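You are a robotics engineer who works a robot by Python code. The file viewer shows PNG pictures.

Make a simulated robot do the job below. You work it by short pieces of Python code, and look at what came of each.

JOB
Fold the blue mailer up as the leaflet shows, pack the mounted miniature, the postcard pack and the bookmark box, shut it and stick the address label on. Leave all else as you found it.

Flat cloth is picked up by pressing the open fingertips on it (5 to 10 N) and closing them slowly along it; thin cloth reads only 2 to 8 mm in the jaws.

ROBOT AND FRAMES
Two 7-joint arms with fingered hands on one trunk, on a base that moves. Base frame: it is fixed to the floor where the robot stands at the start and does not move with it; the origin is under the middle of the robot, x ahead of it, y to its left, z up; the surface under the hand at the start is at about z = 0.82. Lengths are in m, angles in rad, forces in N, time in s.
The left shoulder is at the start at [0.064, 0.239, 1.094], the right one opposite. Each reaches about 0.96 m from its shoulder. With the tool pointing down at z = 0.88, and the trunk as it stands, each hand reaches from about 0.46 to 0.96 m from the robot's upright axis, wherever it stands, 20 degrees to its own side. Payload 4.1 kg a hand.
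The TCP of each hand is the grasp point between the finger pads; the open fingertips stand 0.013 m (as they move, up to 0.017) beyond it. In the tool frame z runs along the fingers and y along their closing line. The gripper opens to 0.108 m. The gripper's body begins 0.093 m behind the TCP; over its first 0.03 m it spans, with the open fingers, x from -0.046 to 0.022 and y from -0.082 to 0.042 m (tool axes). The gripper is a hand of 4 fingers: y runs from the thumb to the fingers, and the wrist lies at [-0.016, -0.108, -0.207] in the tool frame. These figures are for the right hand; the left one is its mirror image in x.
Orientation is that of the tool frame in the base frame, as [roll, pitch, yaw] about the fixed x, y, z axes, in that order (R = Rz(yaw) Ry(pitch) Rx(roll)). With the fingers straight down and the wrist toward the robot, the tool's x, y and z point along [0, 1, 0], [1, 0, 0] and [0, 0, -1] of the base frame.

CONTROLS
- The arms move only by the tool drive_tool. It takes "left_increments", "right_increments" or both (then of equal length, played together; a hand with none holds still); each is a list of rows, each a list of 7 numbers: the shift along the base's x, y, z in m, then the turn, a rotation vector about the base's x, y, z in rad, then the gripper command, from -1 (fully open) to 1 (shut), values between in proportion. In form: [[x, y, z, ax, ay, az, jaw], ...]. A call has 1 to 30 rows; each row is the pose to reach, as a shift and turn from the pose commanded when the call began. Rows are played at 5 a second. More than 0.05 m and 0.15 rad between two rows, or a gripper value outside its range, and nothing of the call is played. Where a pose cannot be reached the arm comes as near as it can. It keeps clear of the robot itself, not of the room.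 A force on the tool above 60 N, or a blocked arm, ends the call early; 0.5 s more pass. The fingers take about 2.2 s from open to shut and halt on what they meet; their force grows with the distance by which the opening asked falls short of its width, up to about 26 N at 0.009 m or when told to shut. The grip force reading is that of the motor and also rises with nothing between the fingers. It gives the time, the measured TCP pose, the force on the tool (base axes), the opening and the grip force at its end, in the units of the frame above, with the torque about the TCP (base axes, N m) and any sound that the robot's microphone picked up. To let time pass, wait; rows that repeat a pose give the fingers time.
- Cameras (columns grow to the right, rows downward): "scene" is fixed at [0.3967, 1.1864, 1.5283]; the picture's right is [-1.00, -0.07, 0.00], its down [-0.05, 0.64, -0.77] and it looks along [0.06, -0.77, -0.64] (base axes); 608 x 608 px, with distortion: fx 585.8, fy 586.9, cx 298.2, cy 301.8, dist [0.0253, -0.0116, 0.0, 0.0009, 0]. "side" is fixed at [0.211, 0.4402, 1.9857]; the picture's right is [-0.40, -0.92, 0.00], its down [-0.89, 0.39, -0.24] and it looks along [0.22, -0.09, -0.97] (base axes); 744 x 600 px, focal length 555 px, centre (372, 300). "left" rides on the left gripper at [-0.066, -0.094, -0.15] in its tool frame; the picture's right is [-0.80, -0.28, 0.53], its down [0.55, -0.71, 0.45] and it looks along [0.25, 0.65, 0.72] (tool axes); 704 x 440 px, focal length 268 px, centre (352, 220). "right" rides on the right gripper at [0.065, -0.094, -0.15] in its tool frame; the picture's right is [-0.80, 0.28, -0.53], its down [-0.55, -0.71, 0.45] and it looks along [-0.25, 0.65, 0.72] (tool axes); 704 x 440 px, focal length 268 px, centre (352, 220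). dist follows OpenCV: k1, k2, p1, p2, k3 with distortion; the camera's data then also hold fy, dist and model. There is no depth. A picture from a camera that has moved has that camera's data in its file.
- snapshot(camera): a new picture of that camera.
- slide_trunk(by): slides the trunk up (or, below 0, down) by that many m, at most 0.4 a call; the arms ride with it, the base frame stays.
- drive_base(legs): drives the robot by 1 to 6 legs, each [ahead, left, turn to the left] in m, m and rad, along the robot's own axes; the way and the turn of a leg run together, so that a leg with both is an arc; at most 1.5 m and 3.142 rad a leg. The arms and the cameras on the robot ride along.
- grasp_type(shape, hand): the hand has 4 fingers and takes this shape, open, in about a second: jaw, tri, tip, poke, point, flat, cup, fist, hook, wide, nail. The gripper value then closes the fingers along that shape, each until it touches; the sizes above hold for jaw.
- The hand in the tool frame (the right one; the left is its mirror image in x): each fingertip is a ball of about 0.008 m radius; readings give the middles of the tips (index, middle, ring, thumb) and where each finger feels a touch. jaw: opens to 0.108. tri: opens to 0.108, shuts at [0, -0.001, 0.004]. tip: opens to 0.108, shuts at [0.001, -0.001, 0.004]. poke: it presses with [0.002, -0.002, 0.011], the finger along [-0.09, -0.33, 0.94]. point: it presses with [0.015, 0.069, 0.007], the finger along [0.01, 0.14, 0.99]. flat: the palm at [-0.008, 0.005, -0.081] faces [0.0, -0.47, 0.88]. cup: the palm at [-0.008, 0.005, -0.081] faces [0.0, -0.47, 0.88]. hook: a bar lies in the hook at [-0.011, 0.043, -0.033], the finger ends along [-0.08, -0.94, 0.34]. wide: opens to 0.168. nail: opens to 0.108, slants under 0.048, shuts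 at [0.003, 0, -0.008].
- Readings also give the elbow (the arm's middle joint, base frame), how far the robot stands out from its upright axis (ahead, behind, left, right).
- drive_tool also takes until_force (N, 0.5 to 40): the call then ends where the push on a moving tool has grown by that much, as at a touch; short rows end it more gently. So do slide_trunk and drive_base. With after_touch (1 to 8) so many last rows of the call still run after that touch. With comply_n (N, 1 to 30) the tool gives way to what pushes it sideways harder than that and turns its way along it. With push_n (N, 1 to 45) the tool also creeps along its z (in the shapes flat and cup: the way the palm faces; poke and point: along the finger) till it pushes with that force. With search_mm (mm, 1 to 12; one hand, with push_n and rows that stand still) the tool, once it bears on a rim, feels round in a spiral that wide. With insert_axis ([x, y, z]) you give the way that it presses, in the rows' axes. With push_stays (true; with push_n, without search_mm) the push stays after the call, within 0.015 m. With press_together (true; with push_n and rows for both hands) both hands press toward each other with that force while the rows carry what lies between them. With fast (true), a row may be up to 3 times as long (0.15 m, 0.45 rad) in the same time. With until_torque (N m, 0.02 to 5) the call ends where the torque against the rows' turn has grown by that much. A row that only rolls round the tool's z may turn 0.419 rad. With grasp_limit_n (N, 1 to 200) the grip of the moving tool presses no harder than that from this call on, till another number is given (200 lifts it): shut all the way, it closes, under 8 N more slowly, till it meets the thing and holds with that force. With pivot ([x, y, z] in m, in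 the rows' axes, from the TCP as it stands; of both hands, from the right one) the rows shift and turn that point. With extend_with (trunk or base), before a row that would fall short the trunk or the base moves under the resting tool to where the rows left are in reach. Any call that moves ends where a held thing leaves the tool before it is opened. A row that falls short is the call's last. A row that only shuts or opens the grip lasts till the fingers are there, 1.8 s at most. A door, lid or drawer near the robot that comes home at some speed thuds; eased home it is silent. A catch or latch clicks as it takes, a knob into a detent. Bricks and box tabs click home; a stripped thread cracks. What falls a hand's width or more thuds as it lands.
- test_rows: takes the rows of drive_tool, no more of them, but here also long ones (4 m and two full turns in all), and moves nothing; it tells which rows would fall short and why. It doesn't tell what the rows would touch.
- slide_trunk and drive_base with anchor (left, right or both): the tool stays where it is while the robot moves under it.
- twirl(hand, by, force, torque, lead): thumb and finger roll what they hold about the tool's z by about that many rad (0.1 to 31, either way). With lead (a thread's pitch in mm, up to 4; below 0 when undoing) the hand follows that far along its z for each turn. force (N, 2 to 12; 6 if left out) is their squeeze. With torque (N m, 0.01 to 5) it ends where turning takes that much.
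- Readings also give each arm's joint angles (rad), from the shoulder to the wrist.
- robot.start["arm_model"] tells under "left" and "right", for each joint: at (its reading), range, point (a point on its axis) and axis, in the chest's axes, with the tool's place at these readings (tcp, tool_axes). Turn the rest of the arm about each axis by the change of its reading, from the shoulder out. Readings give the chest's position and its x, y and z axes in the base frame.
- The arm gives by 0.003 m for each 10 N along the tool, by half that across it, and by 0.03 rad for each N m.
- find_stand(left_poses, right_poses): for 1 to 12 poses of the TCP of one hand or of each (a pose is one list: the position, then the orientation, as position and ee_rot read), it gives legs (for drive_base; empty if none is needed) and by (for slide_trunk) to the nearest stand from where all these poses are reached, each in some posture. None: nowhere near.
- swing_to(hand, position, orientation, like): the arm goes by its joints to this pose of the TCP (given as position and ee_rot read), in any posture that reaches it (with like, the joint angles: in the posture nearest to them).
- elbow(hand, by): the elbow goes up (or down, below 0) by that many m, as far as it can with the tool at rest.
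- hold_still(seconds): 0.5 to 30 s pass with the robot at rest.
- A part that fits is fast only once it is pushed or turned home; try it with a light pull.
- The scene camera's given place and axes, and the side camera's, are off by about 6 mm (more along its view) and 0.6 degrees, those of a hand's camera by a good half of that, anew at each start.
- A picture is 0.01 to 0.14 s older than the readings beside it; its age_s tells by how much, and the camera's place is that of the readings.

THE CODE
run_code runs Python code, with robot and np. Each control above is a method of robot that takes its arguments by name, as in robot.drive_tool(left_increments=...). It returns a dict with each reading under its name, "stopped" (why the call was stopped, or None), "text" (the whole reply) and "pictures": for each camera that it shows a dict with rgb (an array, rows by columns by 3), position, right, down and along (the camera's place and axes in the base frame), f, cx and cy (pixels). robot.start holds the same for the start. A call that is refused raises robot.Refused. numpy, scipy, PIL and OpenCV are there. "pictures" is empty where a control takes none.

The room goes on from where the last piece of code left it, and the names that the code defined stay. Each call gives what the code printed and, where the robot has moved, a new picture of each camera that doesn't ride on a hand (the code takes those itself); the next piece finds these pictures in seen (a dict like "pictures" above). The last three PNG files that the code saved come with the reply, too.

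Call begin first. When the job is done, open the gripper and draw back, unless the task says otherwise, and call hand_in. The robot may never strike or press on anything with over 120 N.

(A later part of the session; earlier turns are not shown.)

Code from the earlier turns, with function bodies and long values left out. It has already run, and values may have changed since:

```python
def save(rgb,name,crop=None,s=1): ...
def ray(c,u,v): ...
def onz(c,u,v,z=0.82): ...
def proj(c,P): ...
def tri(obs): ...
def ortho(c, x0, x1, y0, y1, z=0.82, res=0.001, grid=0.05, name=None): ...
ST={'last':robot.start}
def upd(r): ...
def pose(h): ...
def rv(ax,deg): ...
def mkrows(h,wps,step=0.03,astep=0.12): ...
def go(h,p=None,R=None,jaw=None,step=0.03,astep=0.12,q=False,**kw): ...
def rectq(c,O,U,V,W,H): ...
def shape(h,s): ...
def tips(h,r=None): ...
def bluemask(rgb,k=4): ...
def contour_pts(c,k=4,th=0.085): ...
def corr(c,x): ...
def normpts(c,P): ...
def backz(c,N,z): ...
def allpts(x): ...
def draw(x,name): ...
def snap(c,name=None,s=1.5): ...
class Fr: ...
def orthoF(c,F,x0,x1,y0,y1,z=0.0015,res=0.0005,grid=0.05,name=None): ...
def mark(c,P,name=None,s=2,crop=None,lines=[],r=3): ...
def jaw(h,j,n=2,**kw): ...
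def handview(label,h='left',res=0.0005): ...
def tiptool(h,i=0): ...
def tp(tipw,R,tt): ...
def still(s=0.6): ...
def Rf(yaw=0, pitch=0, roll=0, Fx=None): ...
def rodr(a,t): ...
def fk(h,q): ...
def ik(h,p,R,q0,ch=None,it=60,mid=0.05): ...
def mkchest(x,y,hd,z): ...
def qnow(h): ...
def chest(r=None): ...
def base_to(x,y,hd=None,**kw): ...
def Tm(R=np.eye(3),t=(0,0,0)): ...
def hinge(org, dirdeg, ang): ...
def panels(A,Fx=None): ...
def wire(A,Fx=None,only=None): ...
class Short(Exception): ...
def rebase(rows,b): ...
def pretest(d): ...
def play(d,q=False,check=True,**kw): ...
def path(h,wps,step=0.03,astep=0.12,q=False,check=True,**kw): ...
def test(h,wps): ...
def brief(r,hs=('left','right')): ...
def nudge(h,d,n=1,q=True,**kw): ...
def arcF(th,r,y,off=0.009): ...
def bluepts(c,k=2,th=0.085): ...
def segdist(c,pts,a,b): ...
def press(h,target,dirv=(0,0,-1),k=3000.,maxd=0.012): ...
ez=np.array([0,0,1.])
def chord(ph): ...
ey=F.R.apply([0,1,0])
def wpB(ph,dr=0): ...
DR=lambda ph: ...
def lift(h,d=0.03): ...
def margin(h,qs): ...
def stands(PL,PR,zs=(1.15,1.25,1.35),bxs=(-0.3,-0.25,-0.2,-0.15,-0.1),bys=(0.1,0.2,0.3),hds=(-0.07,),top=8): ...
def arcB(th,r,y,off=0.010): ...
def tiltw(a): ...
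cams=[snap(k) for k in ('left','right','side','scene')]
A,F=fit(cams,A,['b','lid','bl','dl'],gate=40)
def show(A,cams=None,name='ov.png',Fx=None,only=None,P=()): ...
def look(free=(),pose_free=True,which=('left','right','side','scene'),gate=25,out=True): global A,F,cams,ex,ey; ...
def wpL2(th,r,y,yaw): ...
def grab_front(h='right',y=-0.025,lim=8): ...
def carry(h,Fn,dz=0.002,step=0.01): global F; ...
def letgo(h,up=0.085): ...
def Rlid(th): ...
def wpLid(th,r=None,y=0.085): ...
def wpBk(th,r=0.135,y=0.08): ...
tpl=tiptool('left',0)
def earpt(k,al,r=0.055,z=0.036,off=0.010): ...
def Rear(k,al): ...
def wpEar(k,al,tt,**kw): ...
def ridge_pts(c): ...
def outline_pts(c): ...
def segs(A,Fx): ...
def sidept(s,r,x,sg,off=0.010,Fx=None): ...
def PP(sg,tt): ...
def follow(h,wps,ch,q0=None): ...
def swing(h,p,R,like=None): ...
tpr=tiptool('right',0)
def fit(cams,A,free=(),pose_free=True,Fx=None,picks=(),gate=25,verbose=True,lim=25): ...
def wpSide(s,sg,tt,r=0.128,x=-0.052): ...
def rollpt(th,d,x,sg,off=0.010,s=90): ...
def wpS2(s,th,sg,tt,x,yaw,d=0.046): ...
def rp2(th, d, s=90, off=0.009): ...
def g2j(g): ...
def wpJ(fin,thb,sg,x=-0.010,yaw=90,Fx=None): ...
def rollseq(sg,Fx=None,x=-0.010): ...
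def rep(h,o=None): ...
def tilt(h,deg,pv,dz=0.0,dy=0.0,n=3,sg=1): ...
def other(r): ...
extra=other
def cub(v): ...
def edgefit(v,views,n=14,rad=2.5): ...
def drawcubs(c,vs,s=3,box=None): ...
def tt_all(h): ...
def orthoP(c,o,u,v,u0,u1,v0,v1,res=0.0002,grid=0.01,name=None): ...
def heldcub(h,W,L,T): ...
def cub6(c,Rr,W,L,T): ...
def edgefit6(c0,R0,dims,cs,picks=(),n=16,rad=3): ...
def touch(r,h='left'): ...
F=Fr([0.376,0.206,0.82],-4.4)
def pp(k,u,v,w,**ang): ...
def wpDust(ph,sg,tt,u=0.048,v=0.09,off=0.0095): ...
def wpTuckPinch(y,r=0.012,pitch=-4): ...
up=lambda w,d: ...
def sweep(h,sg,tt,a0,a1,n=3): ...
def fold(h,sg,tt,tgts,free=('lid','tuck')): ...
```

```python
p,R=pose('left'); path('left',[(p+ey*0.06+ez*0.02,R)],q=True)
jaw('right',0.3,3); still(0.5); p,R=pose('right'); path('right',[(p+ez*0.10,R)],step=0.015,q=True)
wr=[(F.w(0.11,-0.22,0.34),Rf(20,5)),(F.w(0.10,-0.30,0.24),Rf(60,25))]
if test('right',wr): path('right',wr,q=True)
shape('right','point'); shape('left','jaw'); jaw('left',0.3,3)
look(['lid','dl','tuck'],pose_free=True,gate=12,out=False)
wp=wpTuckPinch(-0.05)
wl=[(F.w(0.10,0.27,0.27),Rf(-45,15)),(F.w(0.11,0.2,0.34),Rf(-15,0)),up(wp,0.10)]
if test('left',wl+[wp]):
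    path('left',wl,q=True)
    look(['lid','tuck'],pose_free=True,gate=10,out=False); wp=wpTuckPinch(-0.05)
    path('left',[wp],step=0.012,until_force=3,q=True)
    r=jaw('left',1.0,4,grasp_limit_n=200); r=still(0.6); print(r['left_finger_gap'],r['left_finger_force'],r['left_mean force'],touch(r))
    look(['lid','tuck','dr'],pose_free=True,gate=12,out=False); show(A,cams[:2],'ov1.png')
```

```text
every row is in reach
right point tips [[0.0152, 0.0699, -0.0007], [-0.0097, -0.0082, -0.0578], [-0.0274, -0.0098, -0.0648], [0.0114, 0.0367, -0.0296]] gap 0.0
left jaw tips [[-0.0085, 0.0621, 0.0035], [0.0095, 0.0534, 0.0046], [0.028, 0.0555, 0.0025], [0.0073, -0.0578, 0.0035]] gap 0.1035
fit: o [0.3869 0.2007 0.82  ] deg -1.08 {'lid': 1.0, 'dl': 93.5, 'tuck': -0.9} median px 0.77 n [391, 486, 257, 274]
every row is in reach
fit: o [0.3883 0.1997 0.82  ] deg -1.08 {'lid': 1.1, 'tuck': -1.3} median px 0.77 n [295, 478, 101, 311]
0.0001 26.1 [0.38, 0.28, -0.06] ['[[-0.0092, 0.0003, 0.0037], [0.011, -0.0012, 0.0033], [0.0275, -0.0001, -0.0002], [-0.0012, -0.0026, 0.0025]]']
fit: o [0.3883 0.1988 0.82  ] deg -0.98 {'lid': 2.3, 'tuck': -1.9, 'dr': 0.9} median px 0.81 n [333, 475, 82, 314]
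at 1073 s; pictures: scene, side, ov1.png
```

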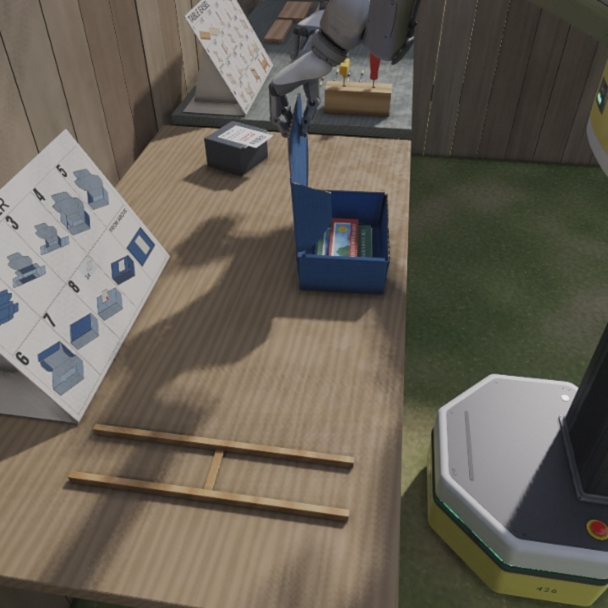

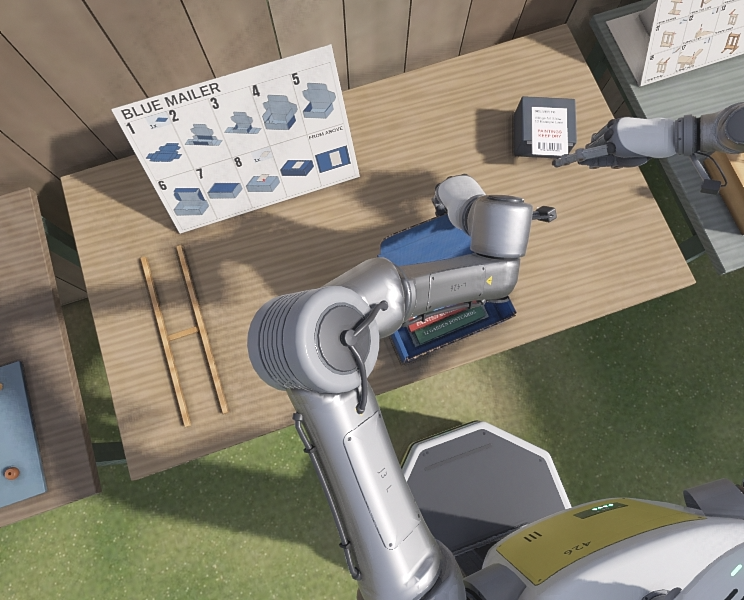

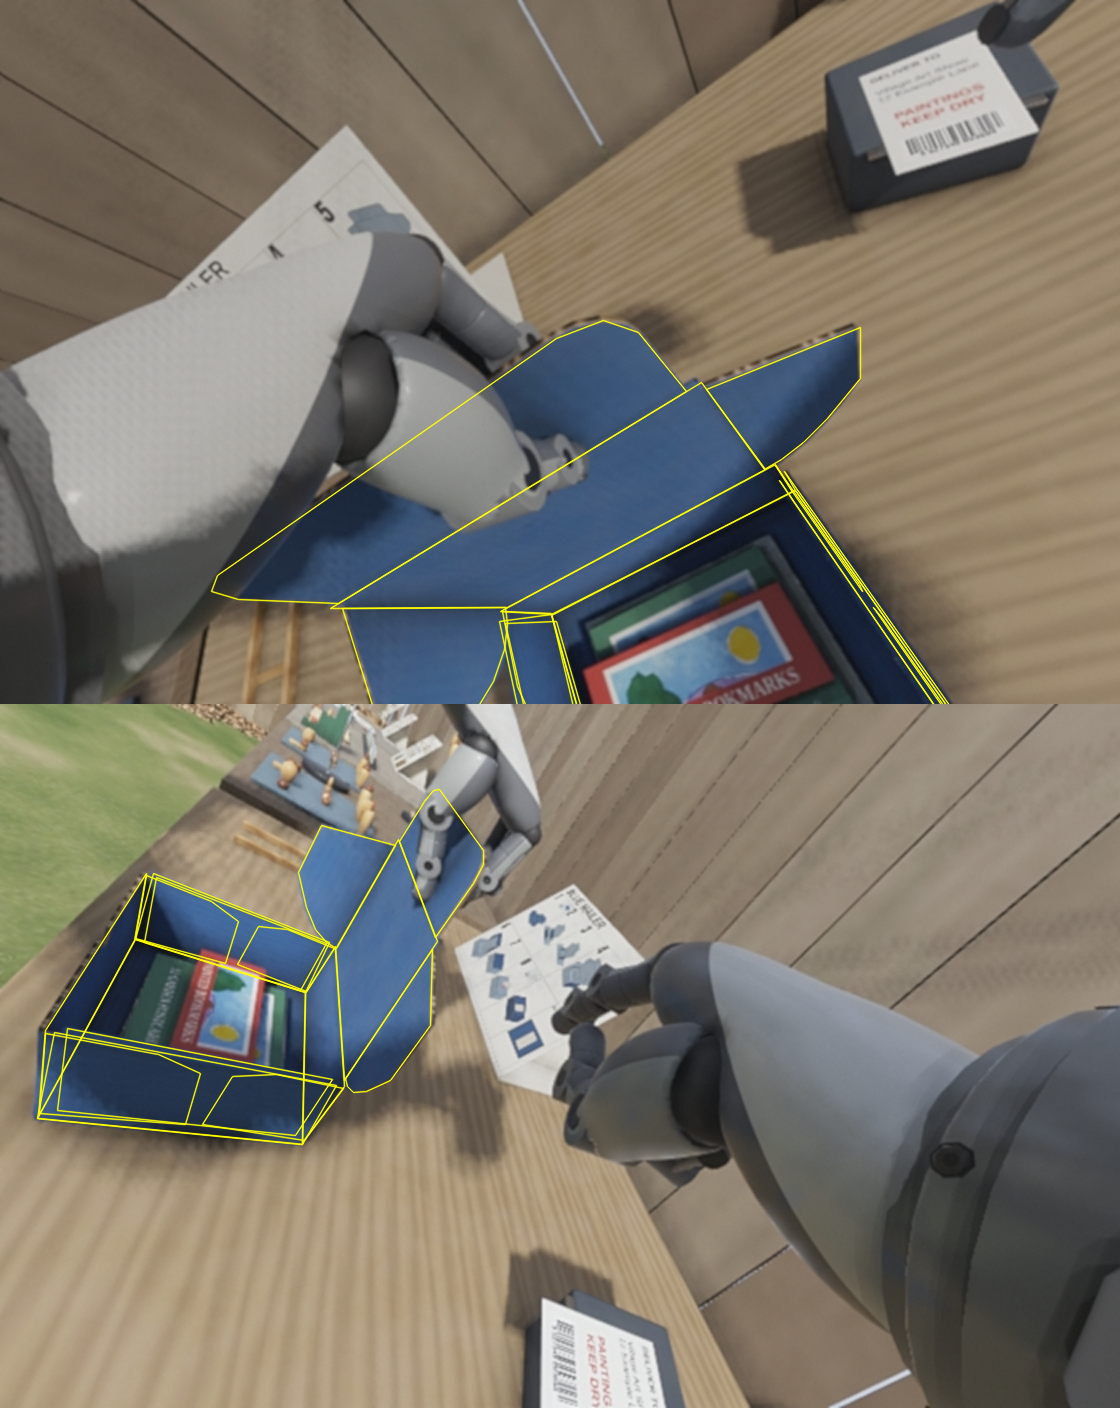

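```python
R2=Rf(92,40)
wr=[(tp(F.w(0.125,-0.21,0.19),R2,tpr),R2),wpDust(-25,-1,tpr,u=0.05,v=0.095)]
allw=wr+[wpDust(p,-1,tpr,u=0.05,v=0.095) for p in range(0,136,15)]
es,qs,Ps=follow('right',allw,chest(),qnow('right')); print(es.max(),np.round(Ps[0][3:],2),np.round(Ps[1][3:],2),ST['last']['right_elbow'])
if test('right',allw):
    path('right',wr,step=0.02,q=True); print(ST['last']['right_elbow'])
    A['dr']=-16
    ok=fold('right',-1,tpr,(28,48,66,86,104))
    show(A,cams[:2],'ov1.png')
```

```text
0.00027024347540221806 [[ 0.22 -0.21  1.14]
 [ 0.32 -0.24  1.12]
 [ 0.55 -0.28  1.06]
 [ 0.54 -0.23  1.04]] [[ 0.2  -0.2   1.09]
 [ 0.31 -0.22  1.08]
 [ 0.54 -0.22  1.04]
 [ 0.54 -0.17  1.02]] [0.0727, -0.3462, 1.2953]
every row is in reach
[0.2064, -0.2173, 1.1295]
fit: o [0.3781 0.2039 0.82  ] deg -4.05 {'lid': -2.2, 'tuck': -1.7, 'dr': 16.2} median px 0.91 n [404, 416, 83, 194]
fit: o [0.3747 0.2176 0.82  ] deg -10.17 {'lid': -4.8, 'tuck': -4.4, 'dr': 30.6} median px 0.85 n [368, 514, 90, 209]
fit: o [0.3772 0.2186 0.82  ] deg -10.07 {'lid': -5.8, 'tuck': 1.0, 'dr': 71.1} median px 0.77 n [368, 459, 90, 197]
fit: o [0.3794 0.2144 0.82  ] deg -8.37 {'lid': -4.3, 'tuck': 1.0, 'dr': 93.0} median px 0.71 n [432, 456, 70, 229]
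fit: o [0.3801 0.2125 0.82  ] deg -7.17 {'lid': -4.1, 'tuck': 3.5, 'dr': 106.9} median px 0.82 n [441, 476, 63, 234]
at 1089 s; pictures: scene, side, ov1.png
```

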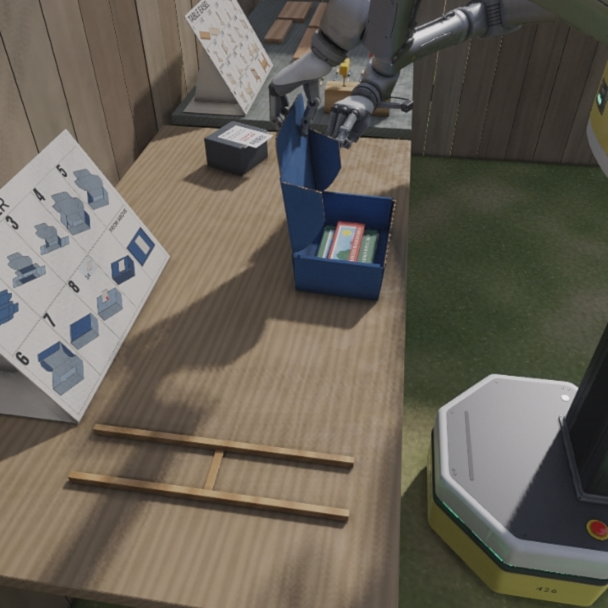

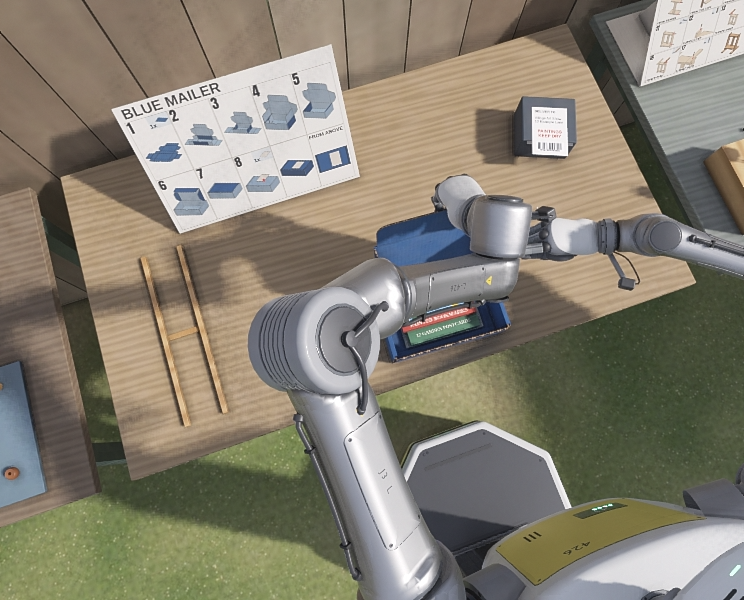

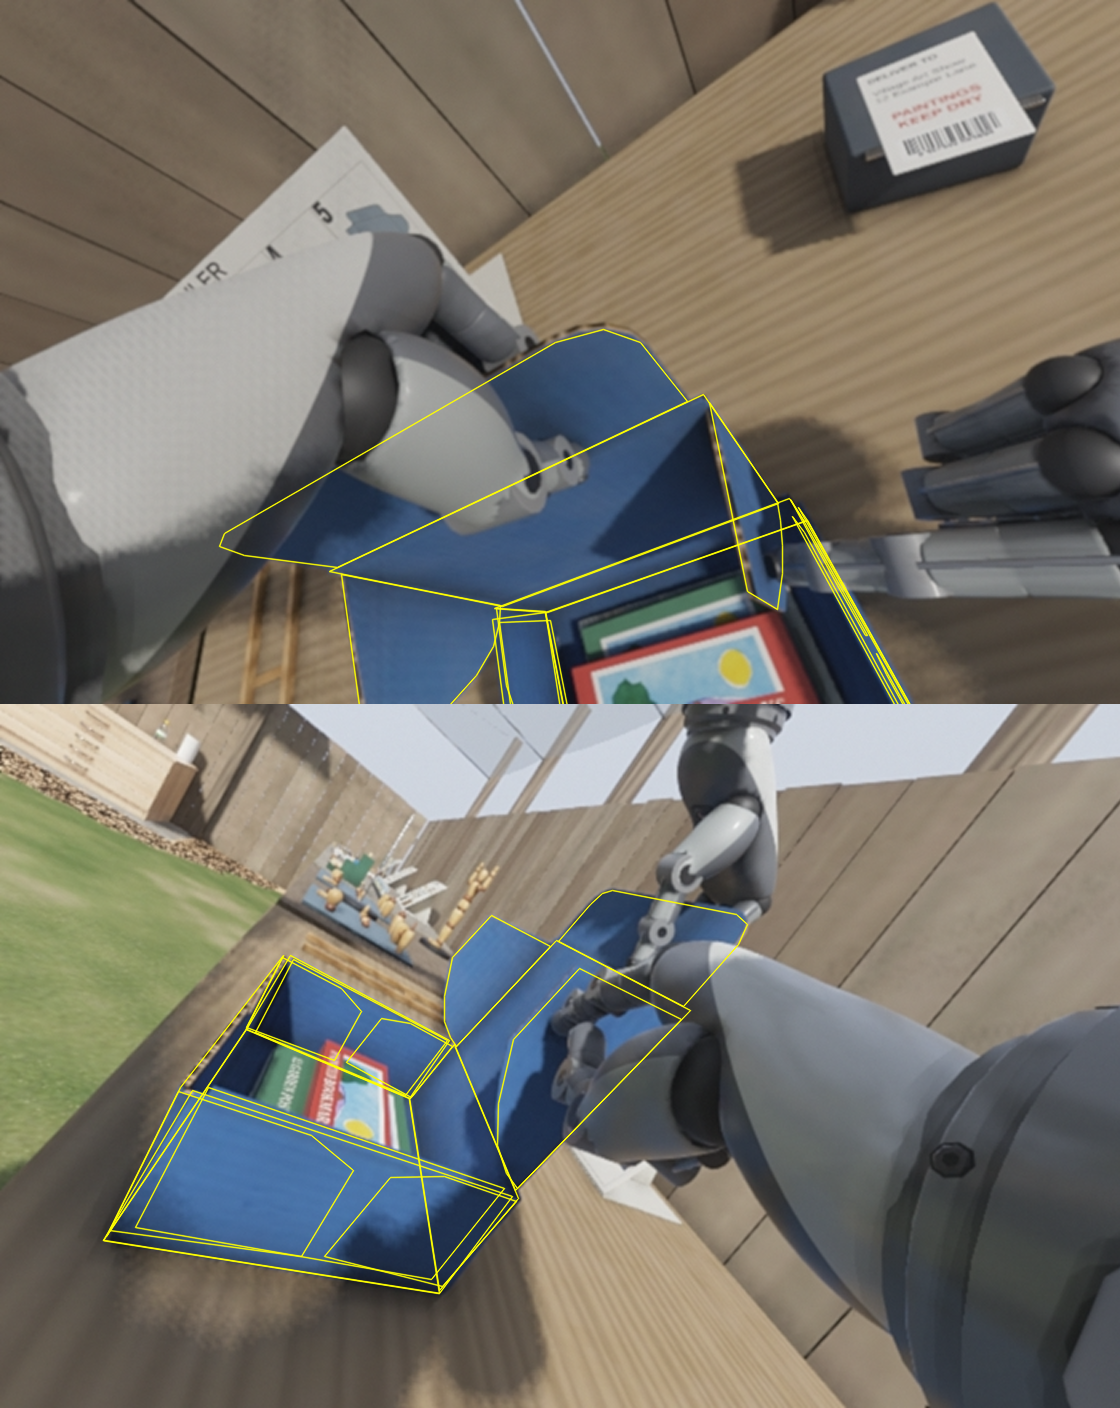

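```python
fold('right',-1,tpr,(120,129))
if A['dr']<130: fold('right',-1,tpr,(132,))
sweep('right',-1,tpr,118,62,6); still(0.5); A['dr']=92
look(['lid','dr','dl','tuck'],pose_free=True,gate=15,out=False); show(A,cams[:2],'ov1.png')
```

```text
fit: o [0.3831 0.2117 0.82  ] deg -6.85 {'lid': -3.2, 'tuck': 2.7, 'dr': 120.0} median px 0.95 n [441, 469, 60, 232]
fit: o [0.3846 0.2101 0.82  ] deg -6.00 {'lid': -2.6, 'tuck': 2.8, 'dr': 134.2} median px 0.85 n [426, 469, 66, 238]
fit: o [0.3832 0.2058 0.82  ] deg -4.55 {'lid': -1.9, 'dr': 95.1, 'dl': 94.6, 'tuck': 1.8} median px 0.84 n [438, 472, 79, 232]
at 1096 s; pictures: scene, side, ov1.png
```

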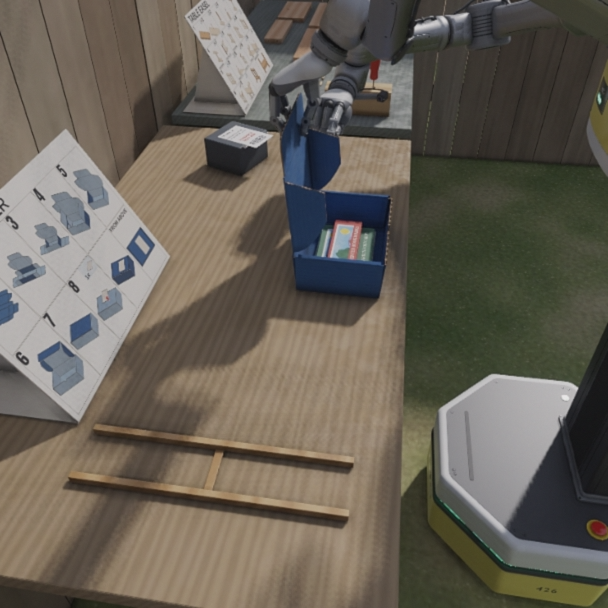

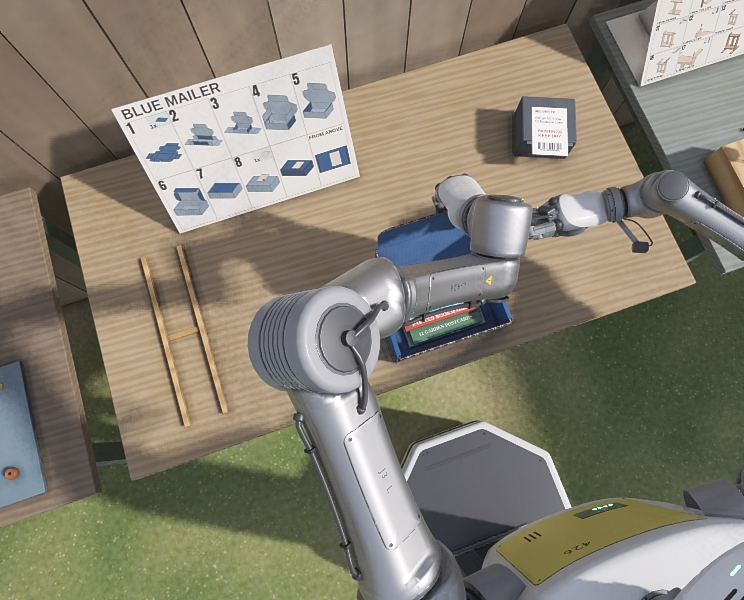

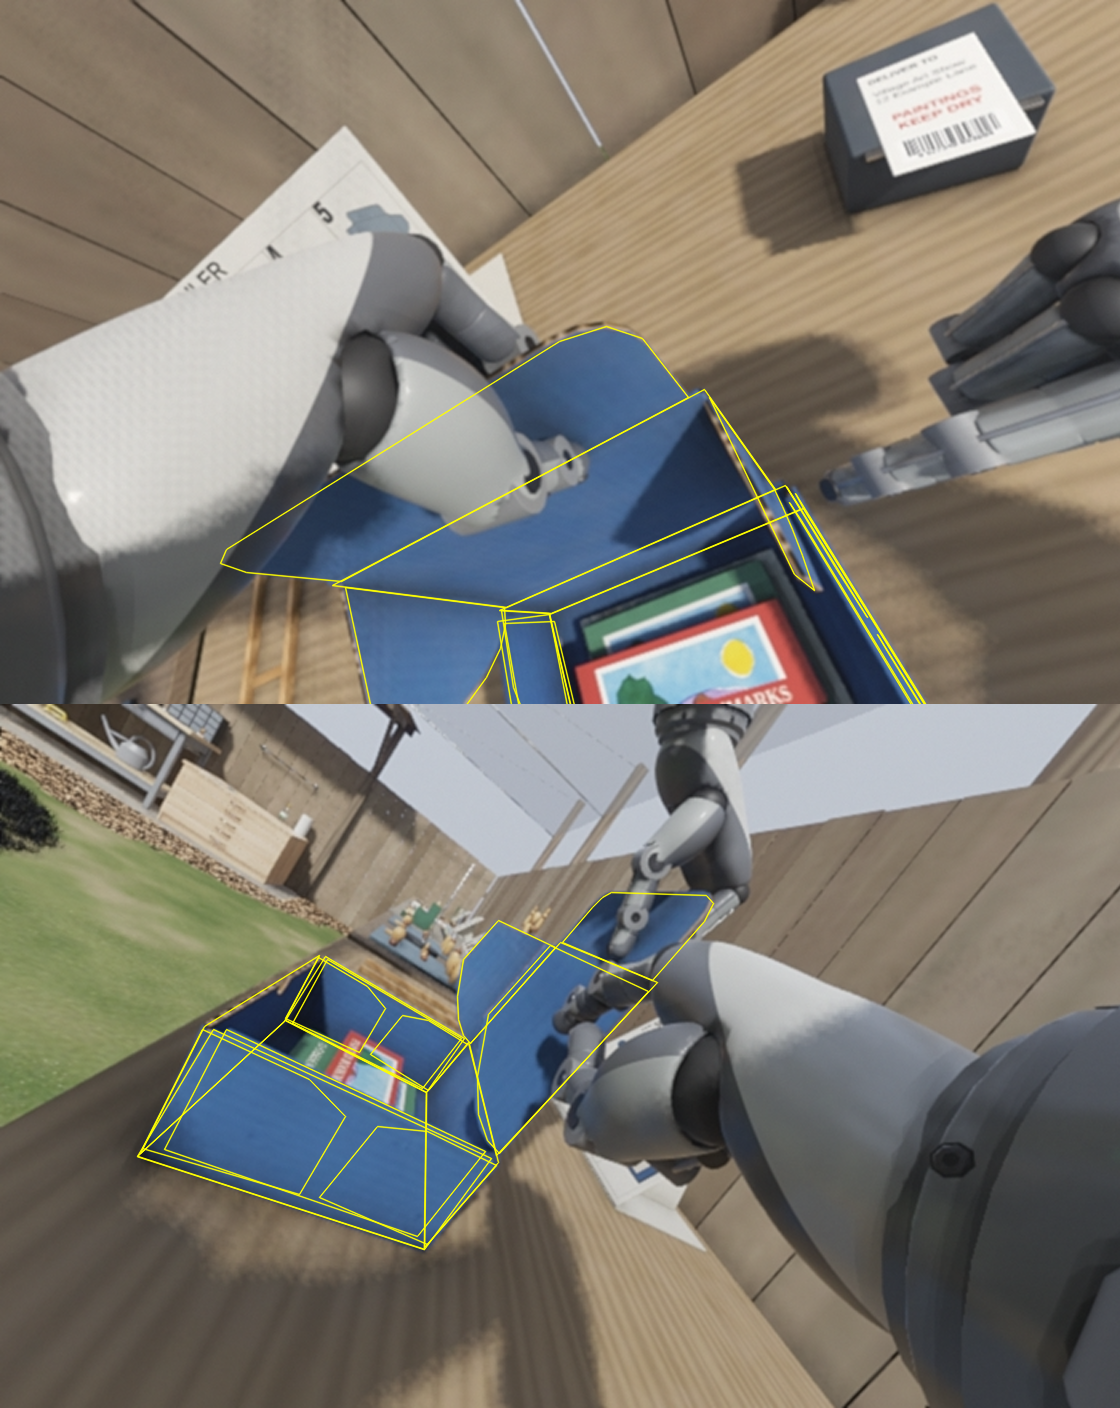

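```python
p,R=pose('right'); path('right',[(p-ey*0.07+ez*0.02,R)],q=True)
jaw('left',0.3,3); still(0.5)
look(['lid','tuck'],pose_free=True,gate=12,out=False)
def wpKnee(th,y=-0.003,r=0.046,lag=0.85):
    tilt_=A['b']+A['lid']+th-90; R=Rf(0,tilt_*lag if tilt_>0 else tilt_*0.6)
    return (pp('tuck',r,y,0,tuck=th)-R.apply([0,0,0.004]),R)
def lid2(lam,b=89):
    H=np.array([0.0775+0.0755*np.cos(np.radians(b)),0.001+0.0755*np.sin(np.radians(b))]); a=np.radians(180-lam)
    return H,np.array([np.cos(a),np.sin(a)]),np.array([np.sin(a),-np.cos(a)])
def closepts(lam,th,d=0.03,r=0.045,b=89,off=0.009):
    H,u,n=lid2(lam,b); C=H+0.1495*u; a=np.radians(180-lam+th); t=np.array([np.cos(a),np.sin(a)]); nt=np.array([np.sin(a),-np.cos(a)])
    return C-d*u+off*n,C+r*t+off*nt,C+0.0675*t
def wpClose(fin,thb,y=-0.01):
    v=fin-thb; g=np.linalg.norm(v)/2; R=Rf(0,np.degrees(np.arctan2(v[1],v[0]))); m=(fin+thb)/2
    return (F.w(m[0],y,m[1])-R.apply([0,0,0.004]),R,g2j(g))
for lam,th in ((95,66),(70,66),(45,66),(32,70),(32,103),(22,103)):
    f_,t_,tip=closepts(lam,th); w=wpClose(f_,t_); print(lam,th,f_,t_,'tip',tip,'pitch %.0f'%np.degrees(np.arctan2(*(f_-t_)[::-1])),round(w[2],2))
PL=[wpKnee(t) for t in (0,35,70,105)]
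print([np.round(F.l(w[0]),3) for w in PL])
Rb=Rf(103,15); PR=[(tp(F.w(0.09,-0.03,0.04),Rb,tpr),Rb)]
stands(PL,[],zs=(1.25,),bxs=(-0.33,-0.27,-0.21,-0.15),bys=(0.1,0.17,0.245),hds=(-0.077,),top=12)
PL=[wpClose(*closepts(l,t)[:2])[:2] for l,t in ((95,66),(70,66),(45,66),(22,103))]
print(); stands(PL,PR,zs=(1.25,),bxs=(-0.27,-0.21,-0.15),bys=(0.1,0.17,0.245),hds=(-0.077,),top=12)
```

```text
fit: o [0.3843 0.207  0.82  ] deg -4.87 {'lid': -1.6, 'tuck': 2.8} median px 0.81 n [438, 408, 69, 237]
95 66 [0.0982 0.1947] [0.0569 0.2551] tip [0.0328 0.2581] pitch -56 -0.08
70 66 [0.0464 0.1919] [-0.0166  0.2291] tip [-0.0396  0.2217] pitch -31 -0.08
45 66 [0.0007 0.1674] [-0.0721  0.1745] tip [-0.0899  0.158 ] pitch -6 -0.08
32 70 [-0.0178  0.1474] [-0.089   0.1351] tip [-0.1012  0.1142] pitch 10 -0.06
32 103 [-0.0178  0.1474] [-0.0711  0.1161] tip [-0.0699  0.0919] pitch 30 0.13
22 103 [-0.0286  0.1296] [-0.0757  0.0895] tip [-0.0704  0.0658] pitch 40 0.13
[array([ 0.107, -0.003,  0.274]), array([ 0.078, -0.003,  0.269]), array([ 0.057, -0.003,  0.248]), array([ 0.052, -0.003,  0.218])]
err 0.000 margin 0.60 z 1.25 x -0.33 y 0.24 hd -0.08 elbow z 1.03
err 0.000 margin 0.59 z 1.25 x -0.33 y 0.10 hd -0.08 elbow z 1.00
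err 0.000 margin 0.58 z 1.25 x -0.33 y 0.17 hd -0.08 elbow z 1.01
err 0.000 margin 0.53 z 1.25 x -0.27 y 0.17 hd -0.08 elbow z 1.04
err 0.000 margin 0.52 z 1.25 x -0.27 y 0.24 hd -0.08 elbow z 1.03
err 0.000 margin 0.50 z 1.25 x -0.27 y 0.10 hd -0.08 elbow z 1.01
err 0.000 margin 0.42 z 1.25 x -0.21 y 0.24 hd -0.08 elbow z 1.00
err 0.000 margin 0.37 z 1.25 x -0.21 y 0.17 hd -0.08 elbow z 1.02
err 0.000 margin 0.30 z 1.25 x -0.21 y 0.10 hd -0.08 elbow z 1.04
err 0.000 margin 0.25 z 1.25 x -0.15 y 0.24 hd -0.08 elbow z 0.98
err 0.000 margin 0.19 z 1.25 x -0.15 y 0.17 hd -0.08 elbow z 0.99
err 0.000 margin 0.11 z 1.25 x -0.15 y 0.10 hd -0.08 elbow z 1.02

err 0.000 margin 0.19 z 1.25 x -0.21 y 0.17 hd -0.08 elbow z 1.04
err 0.000 margin 0.19 z 1.25 x -0.15 y 0.24 hd -0.08 elbow z 0.94
err 0.000 margin 0.16 z 1.25 x -0.21 y 0.10 hd -0.08 elbow z 1.05
err 0.000 margin 0.07 z 1.25 x -0.15 y 0.17 hd -0.08 elbow z 0.98
err 0.000 margin 0.03 z 1.25 x -0.15 y 0.10 hd -0.08 elbow z 0.89
err 0.002 margin 0.15 z 1.25 x -0.21 y 0.24 hd -0.08 elbow z 1.04
err 0.041 margin 0.03 z 1.25 x -0.27 y 0.17 hd -0.08 elbow z 0.87
err 0.049 margin 0.03 z 1.25 x -0.27 y 0.10 hd -0.08 elbow z 0.87
err 0.053 margin 0.03 z 1.25 x -0.27 y 0.24 hd -0.08 elbow z 0.88
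at 1100 s; pictures: scene, side
```

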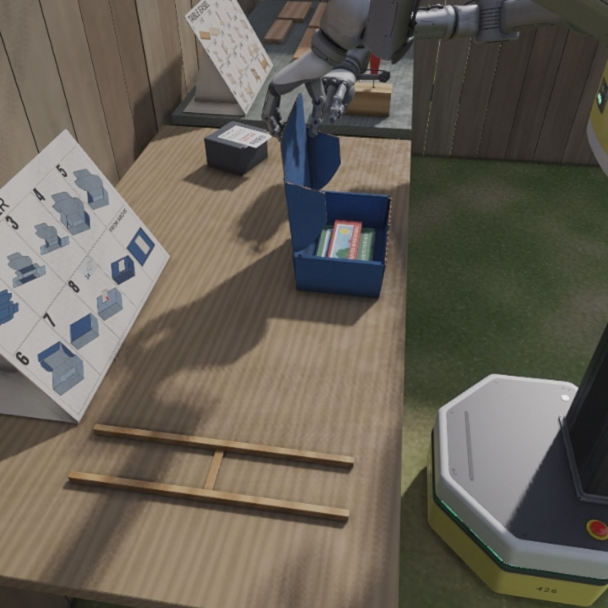

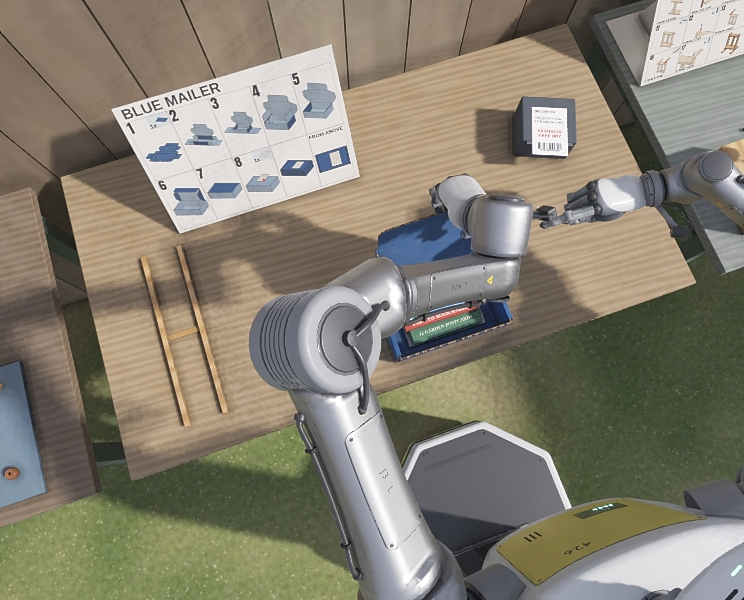

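```python
import inspect
print(A, F.o, F.deg if hasattr(F,'deg') else None)
rep('left'); rep('right')
```

```text
{'f': 87, 'b': 85, 'fl': 90, 'fr': 90, 'bl': 90, 'br': 90, 'lid': -1.5672854918222254, 'tuck': 2.784114270830252, 'dl': 94.60304692209166, 'dr': 95.0544270269585, 'sl': 90, 'sr': 90, 'il': 180, 'ir': 180} [0.3843 0.207  0.82  ] -4.873040842533406
 F [-0.   0.2  0.4] other [ 0.2 -0.1 -0.7] gap 0.0358 ff 0.1 [[-0.0549, 0.2326], [-0.0364, 0.233], [-0.0193, 0.2366], [-0.0478, 0.2376]] []
 F [ 0.9  1.3 -0.8] other [ 0.4 -1.2  0.6] gap 0.1038 ff 0.0 [[-0.2058, 0.1934], [-0.304, 0.193], [-0.3142, 0.197], [-0.2493, 0.1944]] []
at 1101 s; pictures: scene, side
```

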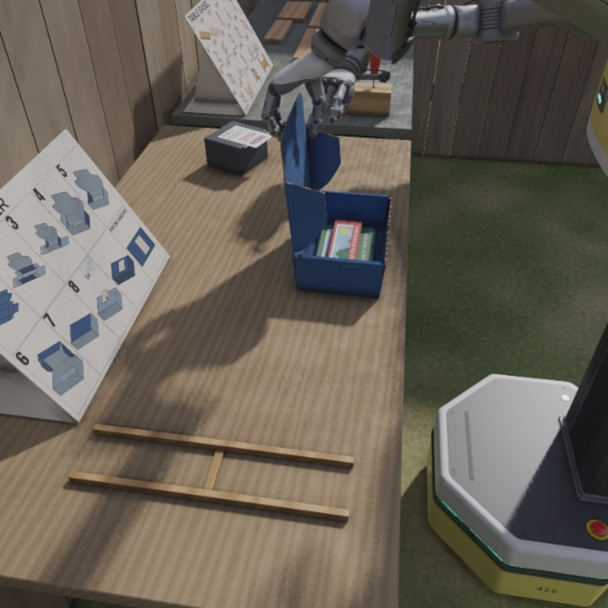

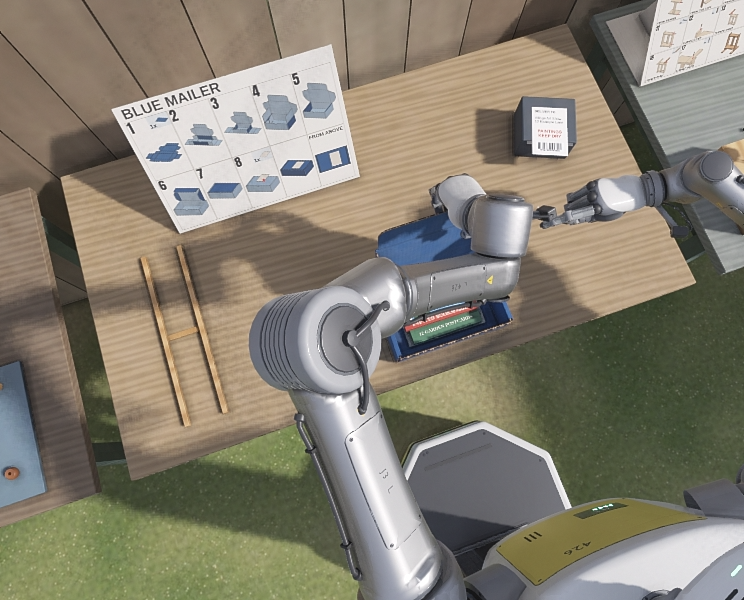

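```python
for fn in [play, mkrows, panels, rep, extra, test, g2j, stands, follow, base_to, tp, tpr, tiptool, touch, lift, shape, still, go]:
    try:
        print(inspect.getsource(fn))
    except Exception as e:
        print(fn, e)
look(free=('lid','tuck','dl','dr'))
print(A,F.o,F.deg)
```

```text
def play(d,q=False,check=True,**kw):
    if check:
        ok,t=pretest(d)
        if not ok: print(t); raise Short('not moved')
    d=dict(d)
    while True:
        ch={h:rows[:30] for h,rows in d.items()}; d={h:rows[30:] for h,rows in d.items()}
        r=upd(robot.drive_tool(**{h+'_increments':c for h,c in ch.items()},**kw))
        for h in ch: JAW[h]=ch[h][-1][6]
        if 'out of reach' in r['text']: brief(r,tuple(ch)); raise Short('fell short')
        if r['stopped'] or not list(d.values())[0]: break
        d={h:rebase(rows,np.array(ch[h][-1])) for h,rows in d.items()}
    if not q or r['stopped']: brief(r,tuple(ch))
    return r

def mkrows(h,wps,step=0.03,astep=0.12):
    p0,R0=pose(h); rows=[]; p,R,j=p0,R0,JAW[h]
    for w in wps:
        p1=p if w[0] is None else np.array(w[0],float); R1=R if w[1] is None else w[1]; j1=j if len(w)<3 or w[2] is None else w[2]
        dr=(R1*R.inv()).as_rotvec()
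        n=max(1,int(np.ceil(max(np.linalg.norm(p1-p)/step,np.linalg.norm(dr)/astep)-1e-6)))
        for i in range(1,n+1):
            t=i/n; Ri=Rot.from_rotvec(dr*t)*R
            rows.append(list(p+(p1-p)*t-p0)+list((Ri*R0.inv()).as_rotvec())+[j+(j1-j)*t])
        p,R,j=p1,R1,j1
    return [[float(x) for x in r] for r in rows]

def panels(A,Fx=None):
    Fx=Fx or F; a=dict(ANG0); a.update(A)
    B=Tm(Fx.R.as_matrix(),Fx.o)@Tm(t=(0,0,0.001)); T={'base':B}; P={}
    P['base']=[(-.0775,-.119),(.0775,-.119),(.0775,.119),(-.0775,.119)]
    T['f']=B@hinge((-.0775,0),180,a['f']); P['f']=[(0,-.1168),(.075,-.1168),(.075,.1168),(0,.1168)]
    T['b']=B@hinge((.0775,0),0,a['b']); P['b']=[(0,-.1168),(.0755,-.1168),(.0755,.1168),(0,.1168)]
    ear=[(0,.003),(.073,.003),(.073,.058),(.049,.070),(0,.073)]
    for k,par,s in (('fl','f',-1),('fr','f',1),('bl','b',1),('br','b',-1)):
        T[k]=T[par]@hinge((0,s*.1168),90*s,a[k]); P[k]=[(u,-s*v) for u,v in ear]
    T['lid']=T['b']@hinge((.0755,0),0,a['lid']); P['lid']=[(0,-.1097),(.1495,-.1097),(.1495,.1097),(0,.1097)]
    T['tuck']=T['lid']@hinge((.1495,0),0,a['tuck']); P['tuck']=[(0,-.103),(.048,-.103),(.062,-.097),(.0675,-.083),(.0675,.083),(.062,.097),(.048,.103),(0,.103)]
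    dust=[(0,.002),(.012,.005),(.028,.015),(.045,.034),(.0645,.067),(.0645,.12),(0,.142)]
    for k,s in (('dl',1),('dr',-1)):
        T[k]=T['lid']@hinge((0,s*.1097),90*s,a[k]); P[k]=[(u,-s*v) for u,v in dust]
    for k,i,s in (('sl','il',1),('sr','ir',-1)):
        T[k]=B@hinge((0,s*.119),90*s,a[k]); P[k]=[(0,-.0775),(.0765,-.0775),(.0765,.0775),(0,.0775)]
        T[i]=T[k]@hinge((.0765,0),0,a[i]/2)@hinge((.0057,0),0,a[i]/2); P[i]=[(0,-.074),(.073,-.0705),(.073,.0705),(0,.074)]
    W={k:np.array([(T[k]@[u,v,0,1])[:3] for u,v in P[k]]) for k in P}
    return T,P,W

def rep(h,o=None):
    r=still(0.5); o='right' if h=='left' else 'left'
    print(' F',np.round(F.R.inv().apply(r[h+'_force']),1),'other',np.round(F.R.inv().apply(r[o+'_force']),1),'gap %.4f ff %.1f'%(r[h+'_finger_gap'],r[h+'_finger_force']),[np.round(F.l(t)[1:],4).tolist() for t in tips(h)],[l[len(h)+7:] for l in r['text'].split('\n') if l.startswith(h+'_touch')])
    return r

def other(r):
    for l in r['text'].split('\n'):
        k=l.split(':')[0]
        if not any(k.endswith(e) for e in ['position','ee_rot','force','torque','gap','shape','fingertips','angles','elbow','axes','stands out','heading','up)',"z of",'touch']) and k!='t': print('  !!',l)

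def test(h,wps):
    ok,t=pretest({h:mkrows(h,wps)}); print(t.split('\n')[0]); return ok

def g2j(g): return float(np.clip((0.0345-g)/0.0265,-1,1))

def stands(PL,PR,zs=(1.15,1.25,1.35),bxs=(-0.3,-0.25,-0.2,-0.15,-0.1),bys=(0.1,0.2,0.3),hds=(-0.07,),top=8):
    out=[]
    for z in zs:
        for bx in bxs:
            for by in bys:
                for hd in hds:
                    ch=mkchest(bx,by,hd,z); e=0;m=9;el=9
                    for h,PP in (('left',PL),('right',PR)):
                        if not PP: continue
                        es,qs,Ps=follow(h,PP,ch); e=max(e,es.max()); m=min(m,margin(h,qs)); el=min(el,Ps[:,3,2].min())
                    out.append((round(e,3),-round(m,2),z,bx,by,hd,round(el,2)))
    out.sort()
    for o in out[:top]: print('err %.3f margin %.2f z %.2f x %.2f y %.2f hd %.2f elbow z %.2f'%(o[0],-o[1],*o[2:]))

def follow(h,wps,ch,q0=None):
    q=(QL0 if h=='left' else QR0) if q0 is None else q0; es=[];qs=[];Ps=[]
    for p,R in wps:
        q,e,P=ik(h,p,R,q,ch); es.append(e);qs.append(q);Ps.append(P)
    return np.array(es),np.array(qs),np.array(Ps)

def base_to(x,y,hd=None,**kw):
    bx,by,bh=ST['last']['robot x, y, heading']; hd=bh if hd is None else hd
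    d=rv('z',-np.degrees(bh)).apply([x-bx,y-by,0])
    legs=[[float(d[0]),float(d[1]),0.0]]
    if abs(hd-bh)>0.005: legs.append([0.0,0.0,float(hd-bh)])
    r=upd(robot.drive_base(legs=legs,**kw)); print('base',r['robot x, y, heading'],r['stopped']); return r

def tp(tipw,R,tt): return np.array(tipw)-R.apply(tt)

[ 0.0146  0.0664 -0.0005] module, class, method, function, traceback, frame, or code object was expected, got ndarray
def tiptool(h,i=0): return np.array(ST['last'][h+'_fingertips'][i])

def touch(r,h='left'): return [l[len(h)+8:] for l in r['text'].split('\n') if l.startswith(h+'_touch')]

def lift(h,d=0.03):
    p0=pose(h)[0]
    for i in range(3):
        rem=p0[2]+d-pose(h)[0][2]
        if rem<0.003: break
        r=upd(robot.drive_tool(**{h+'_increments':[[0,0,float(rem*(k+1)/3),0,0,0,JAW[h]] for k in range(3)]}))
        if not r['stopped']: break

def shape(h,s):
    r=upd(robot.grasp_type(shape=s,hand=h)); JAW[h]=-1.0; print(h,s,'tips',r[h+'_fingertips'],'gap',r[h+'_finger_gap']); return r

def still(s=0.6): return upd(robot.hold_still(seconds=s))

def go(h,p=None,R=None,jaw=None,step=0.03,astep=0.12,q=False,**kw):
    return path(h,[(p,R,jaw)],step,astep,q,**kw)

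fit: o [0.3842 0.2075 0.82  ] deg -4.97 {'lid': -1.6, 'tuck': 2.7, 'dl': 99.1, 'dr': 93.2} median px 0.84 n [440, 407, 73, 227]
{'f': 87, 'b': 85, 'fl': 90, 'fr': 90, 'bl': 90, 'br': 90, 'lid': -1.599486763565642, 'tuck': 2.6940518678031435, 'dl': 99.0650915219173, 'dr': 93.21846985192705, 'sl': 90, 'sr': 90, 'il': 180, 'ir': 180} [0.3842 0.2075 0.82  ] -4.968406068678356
at 1101 s; pictures: ov1.png, ov2.png
```

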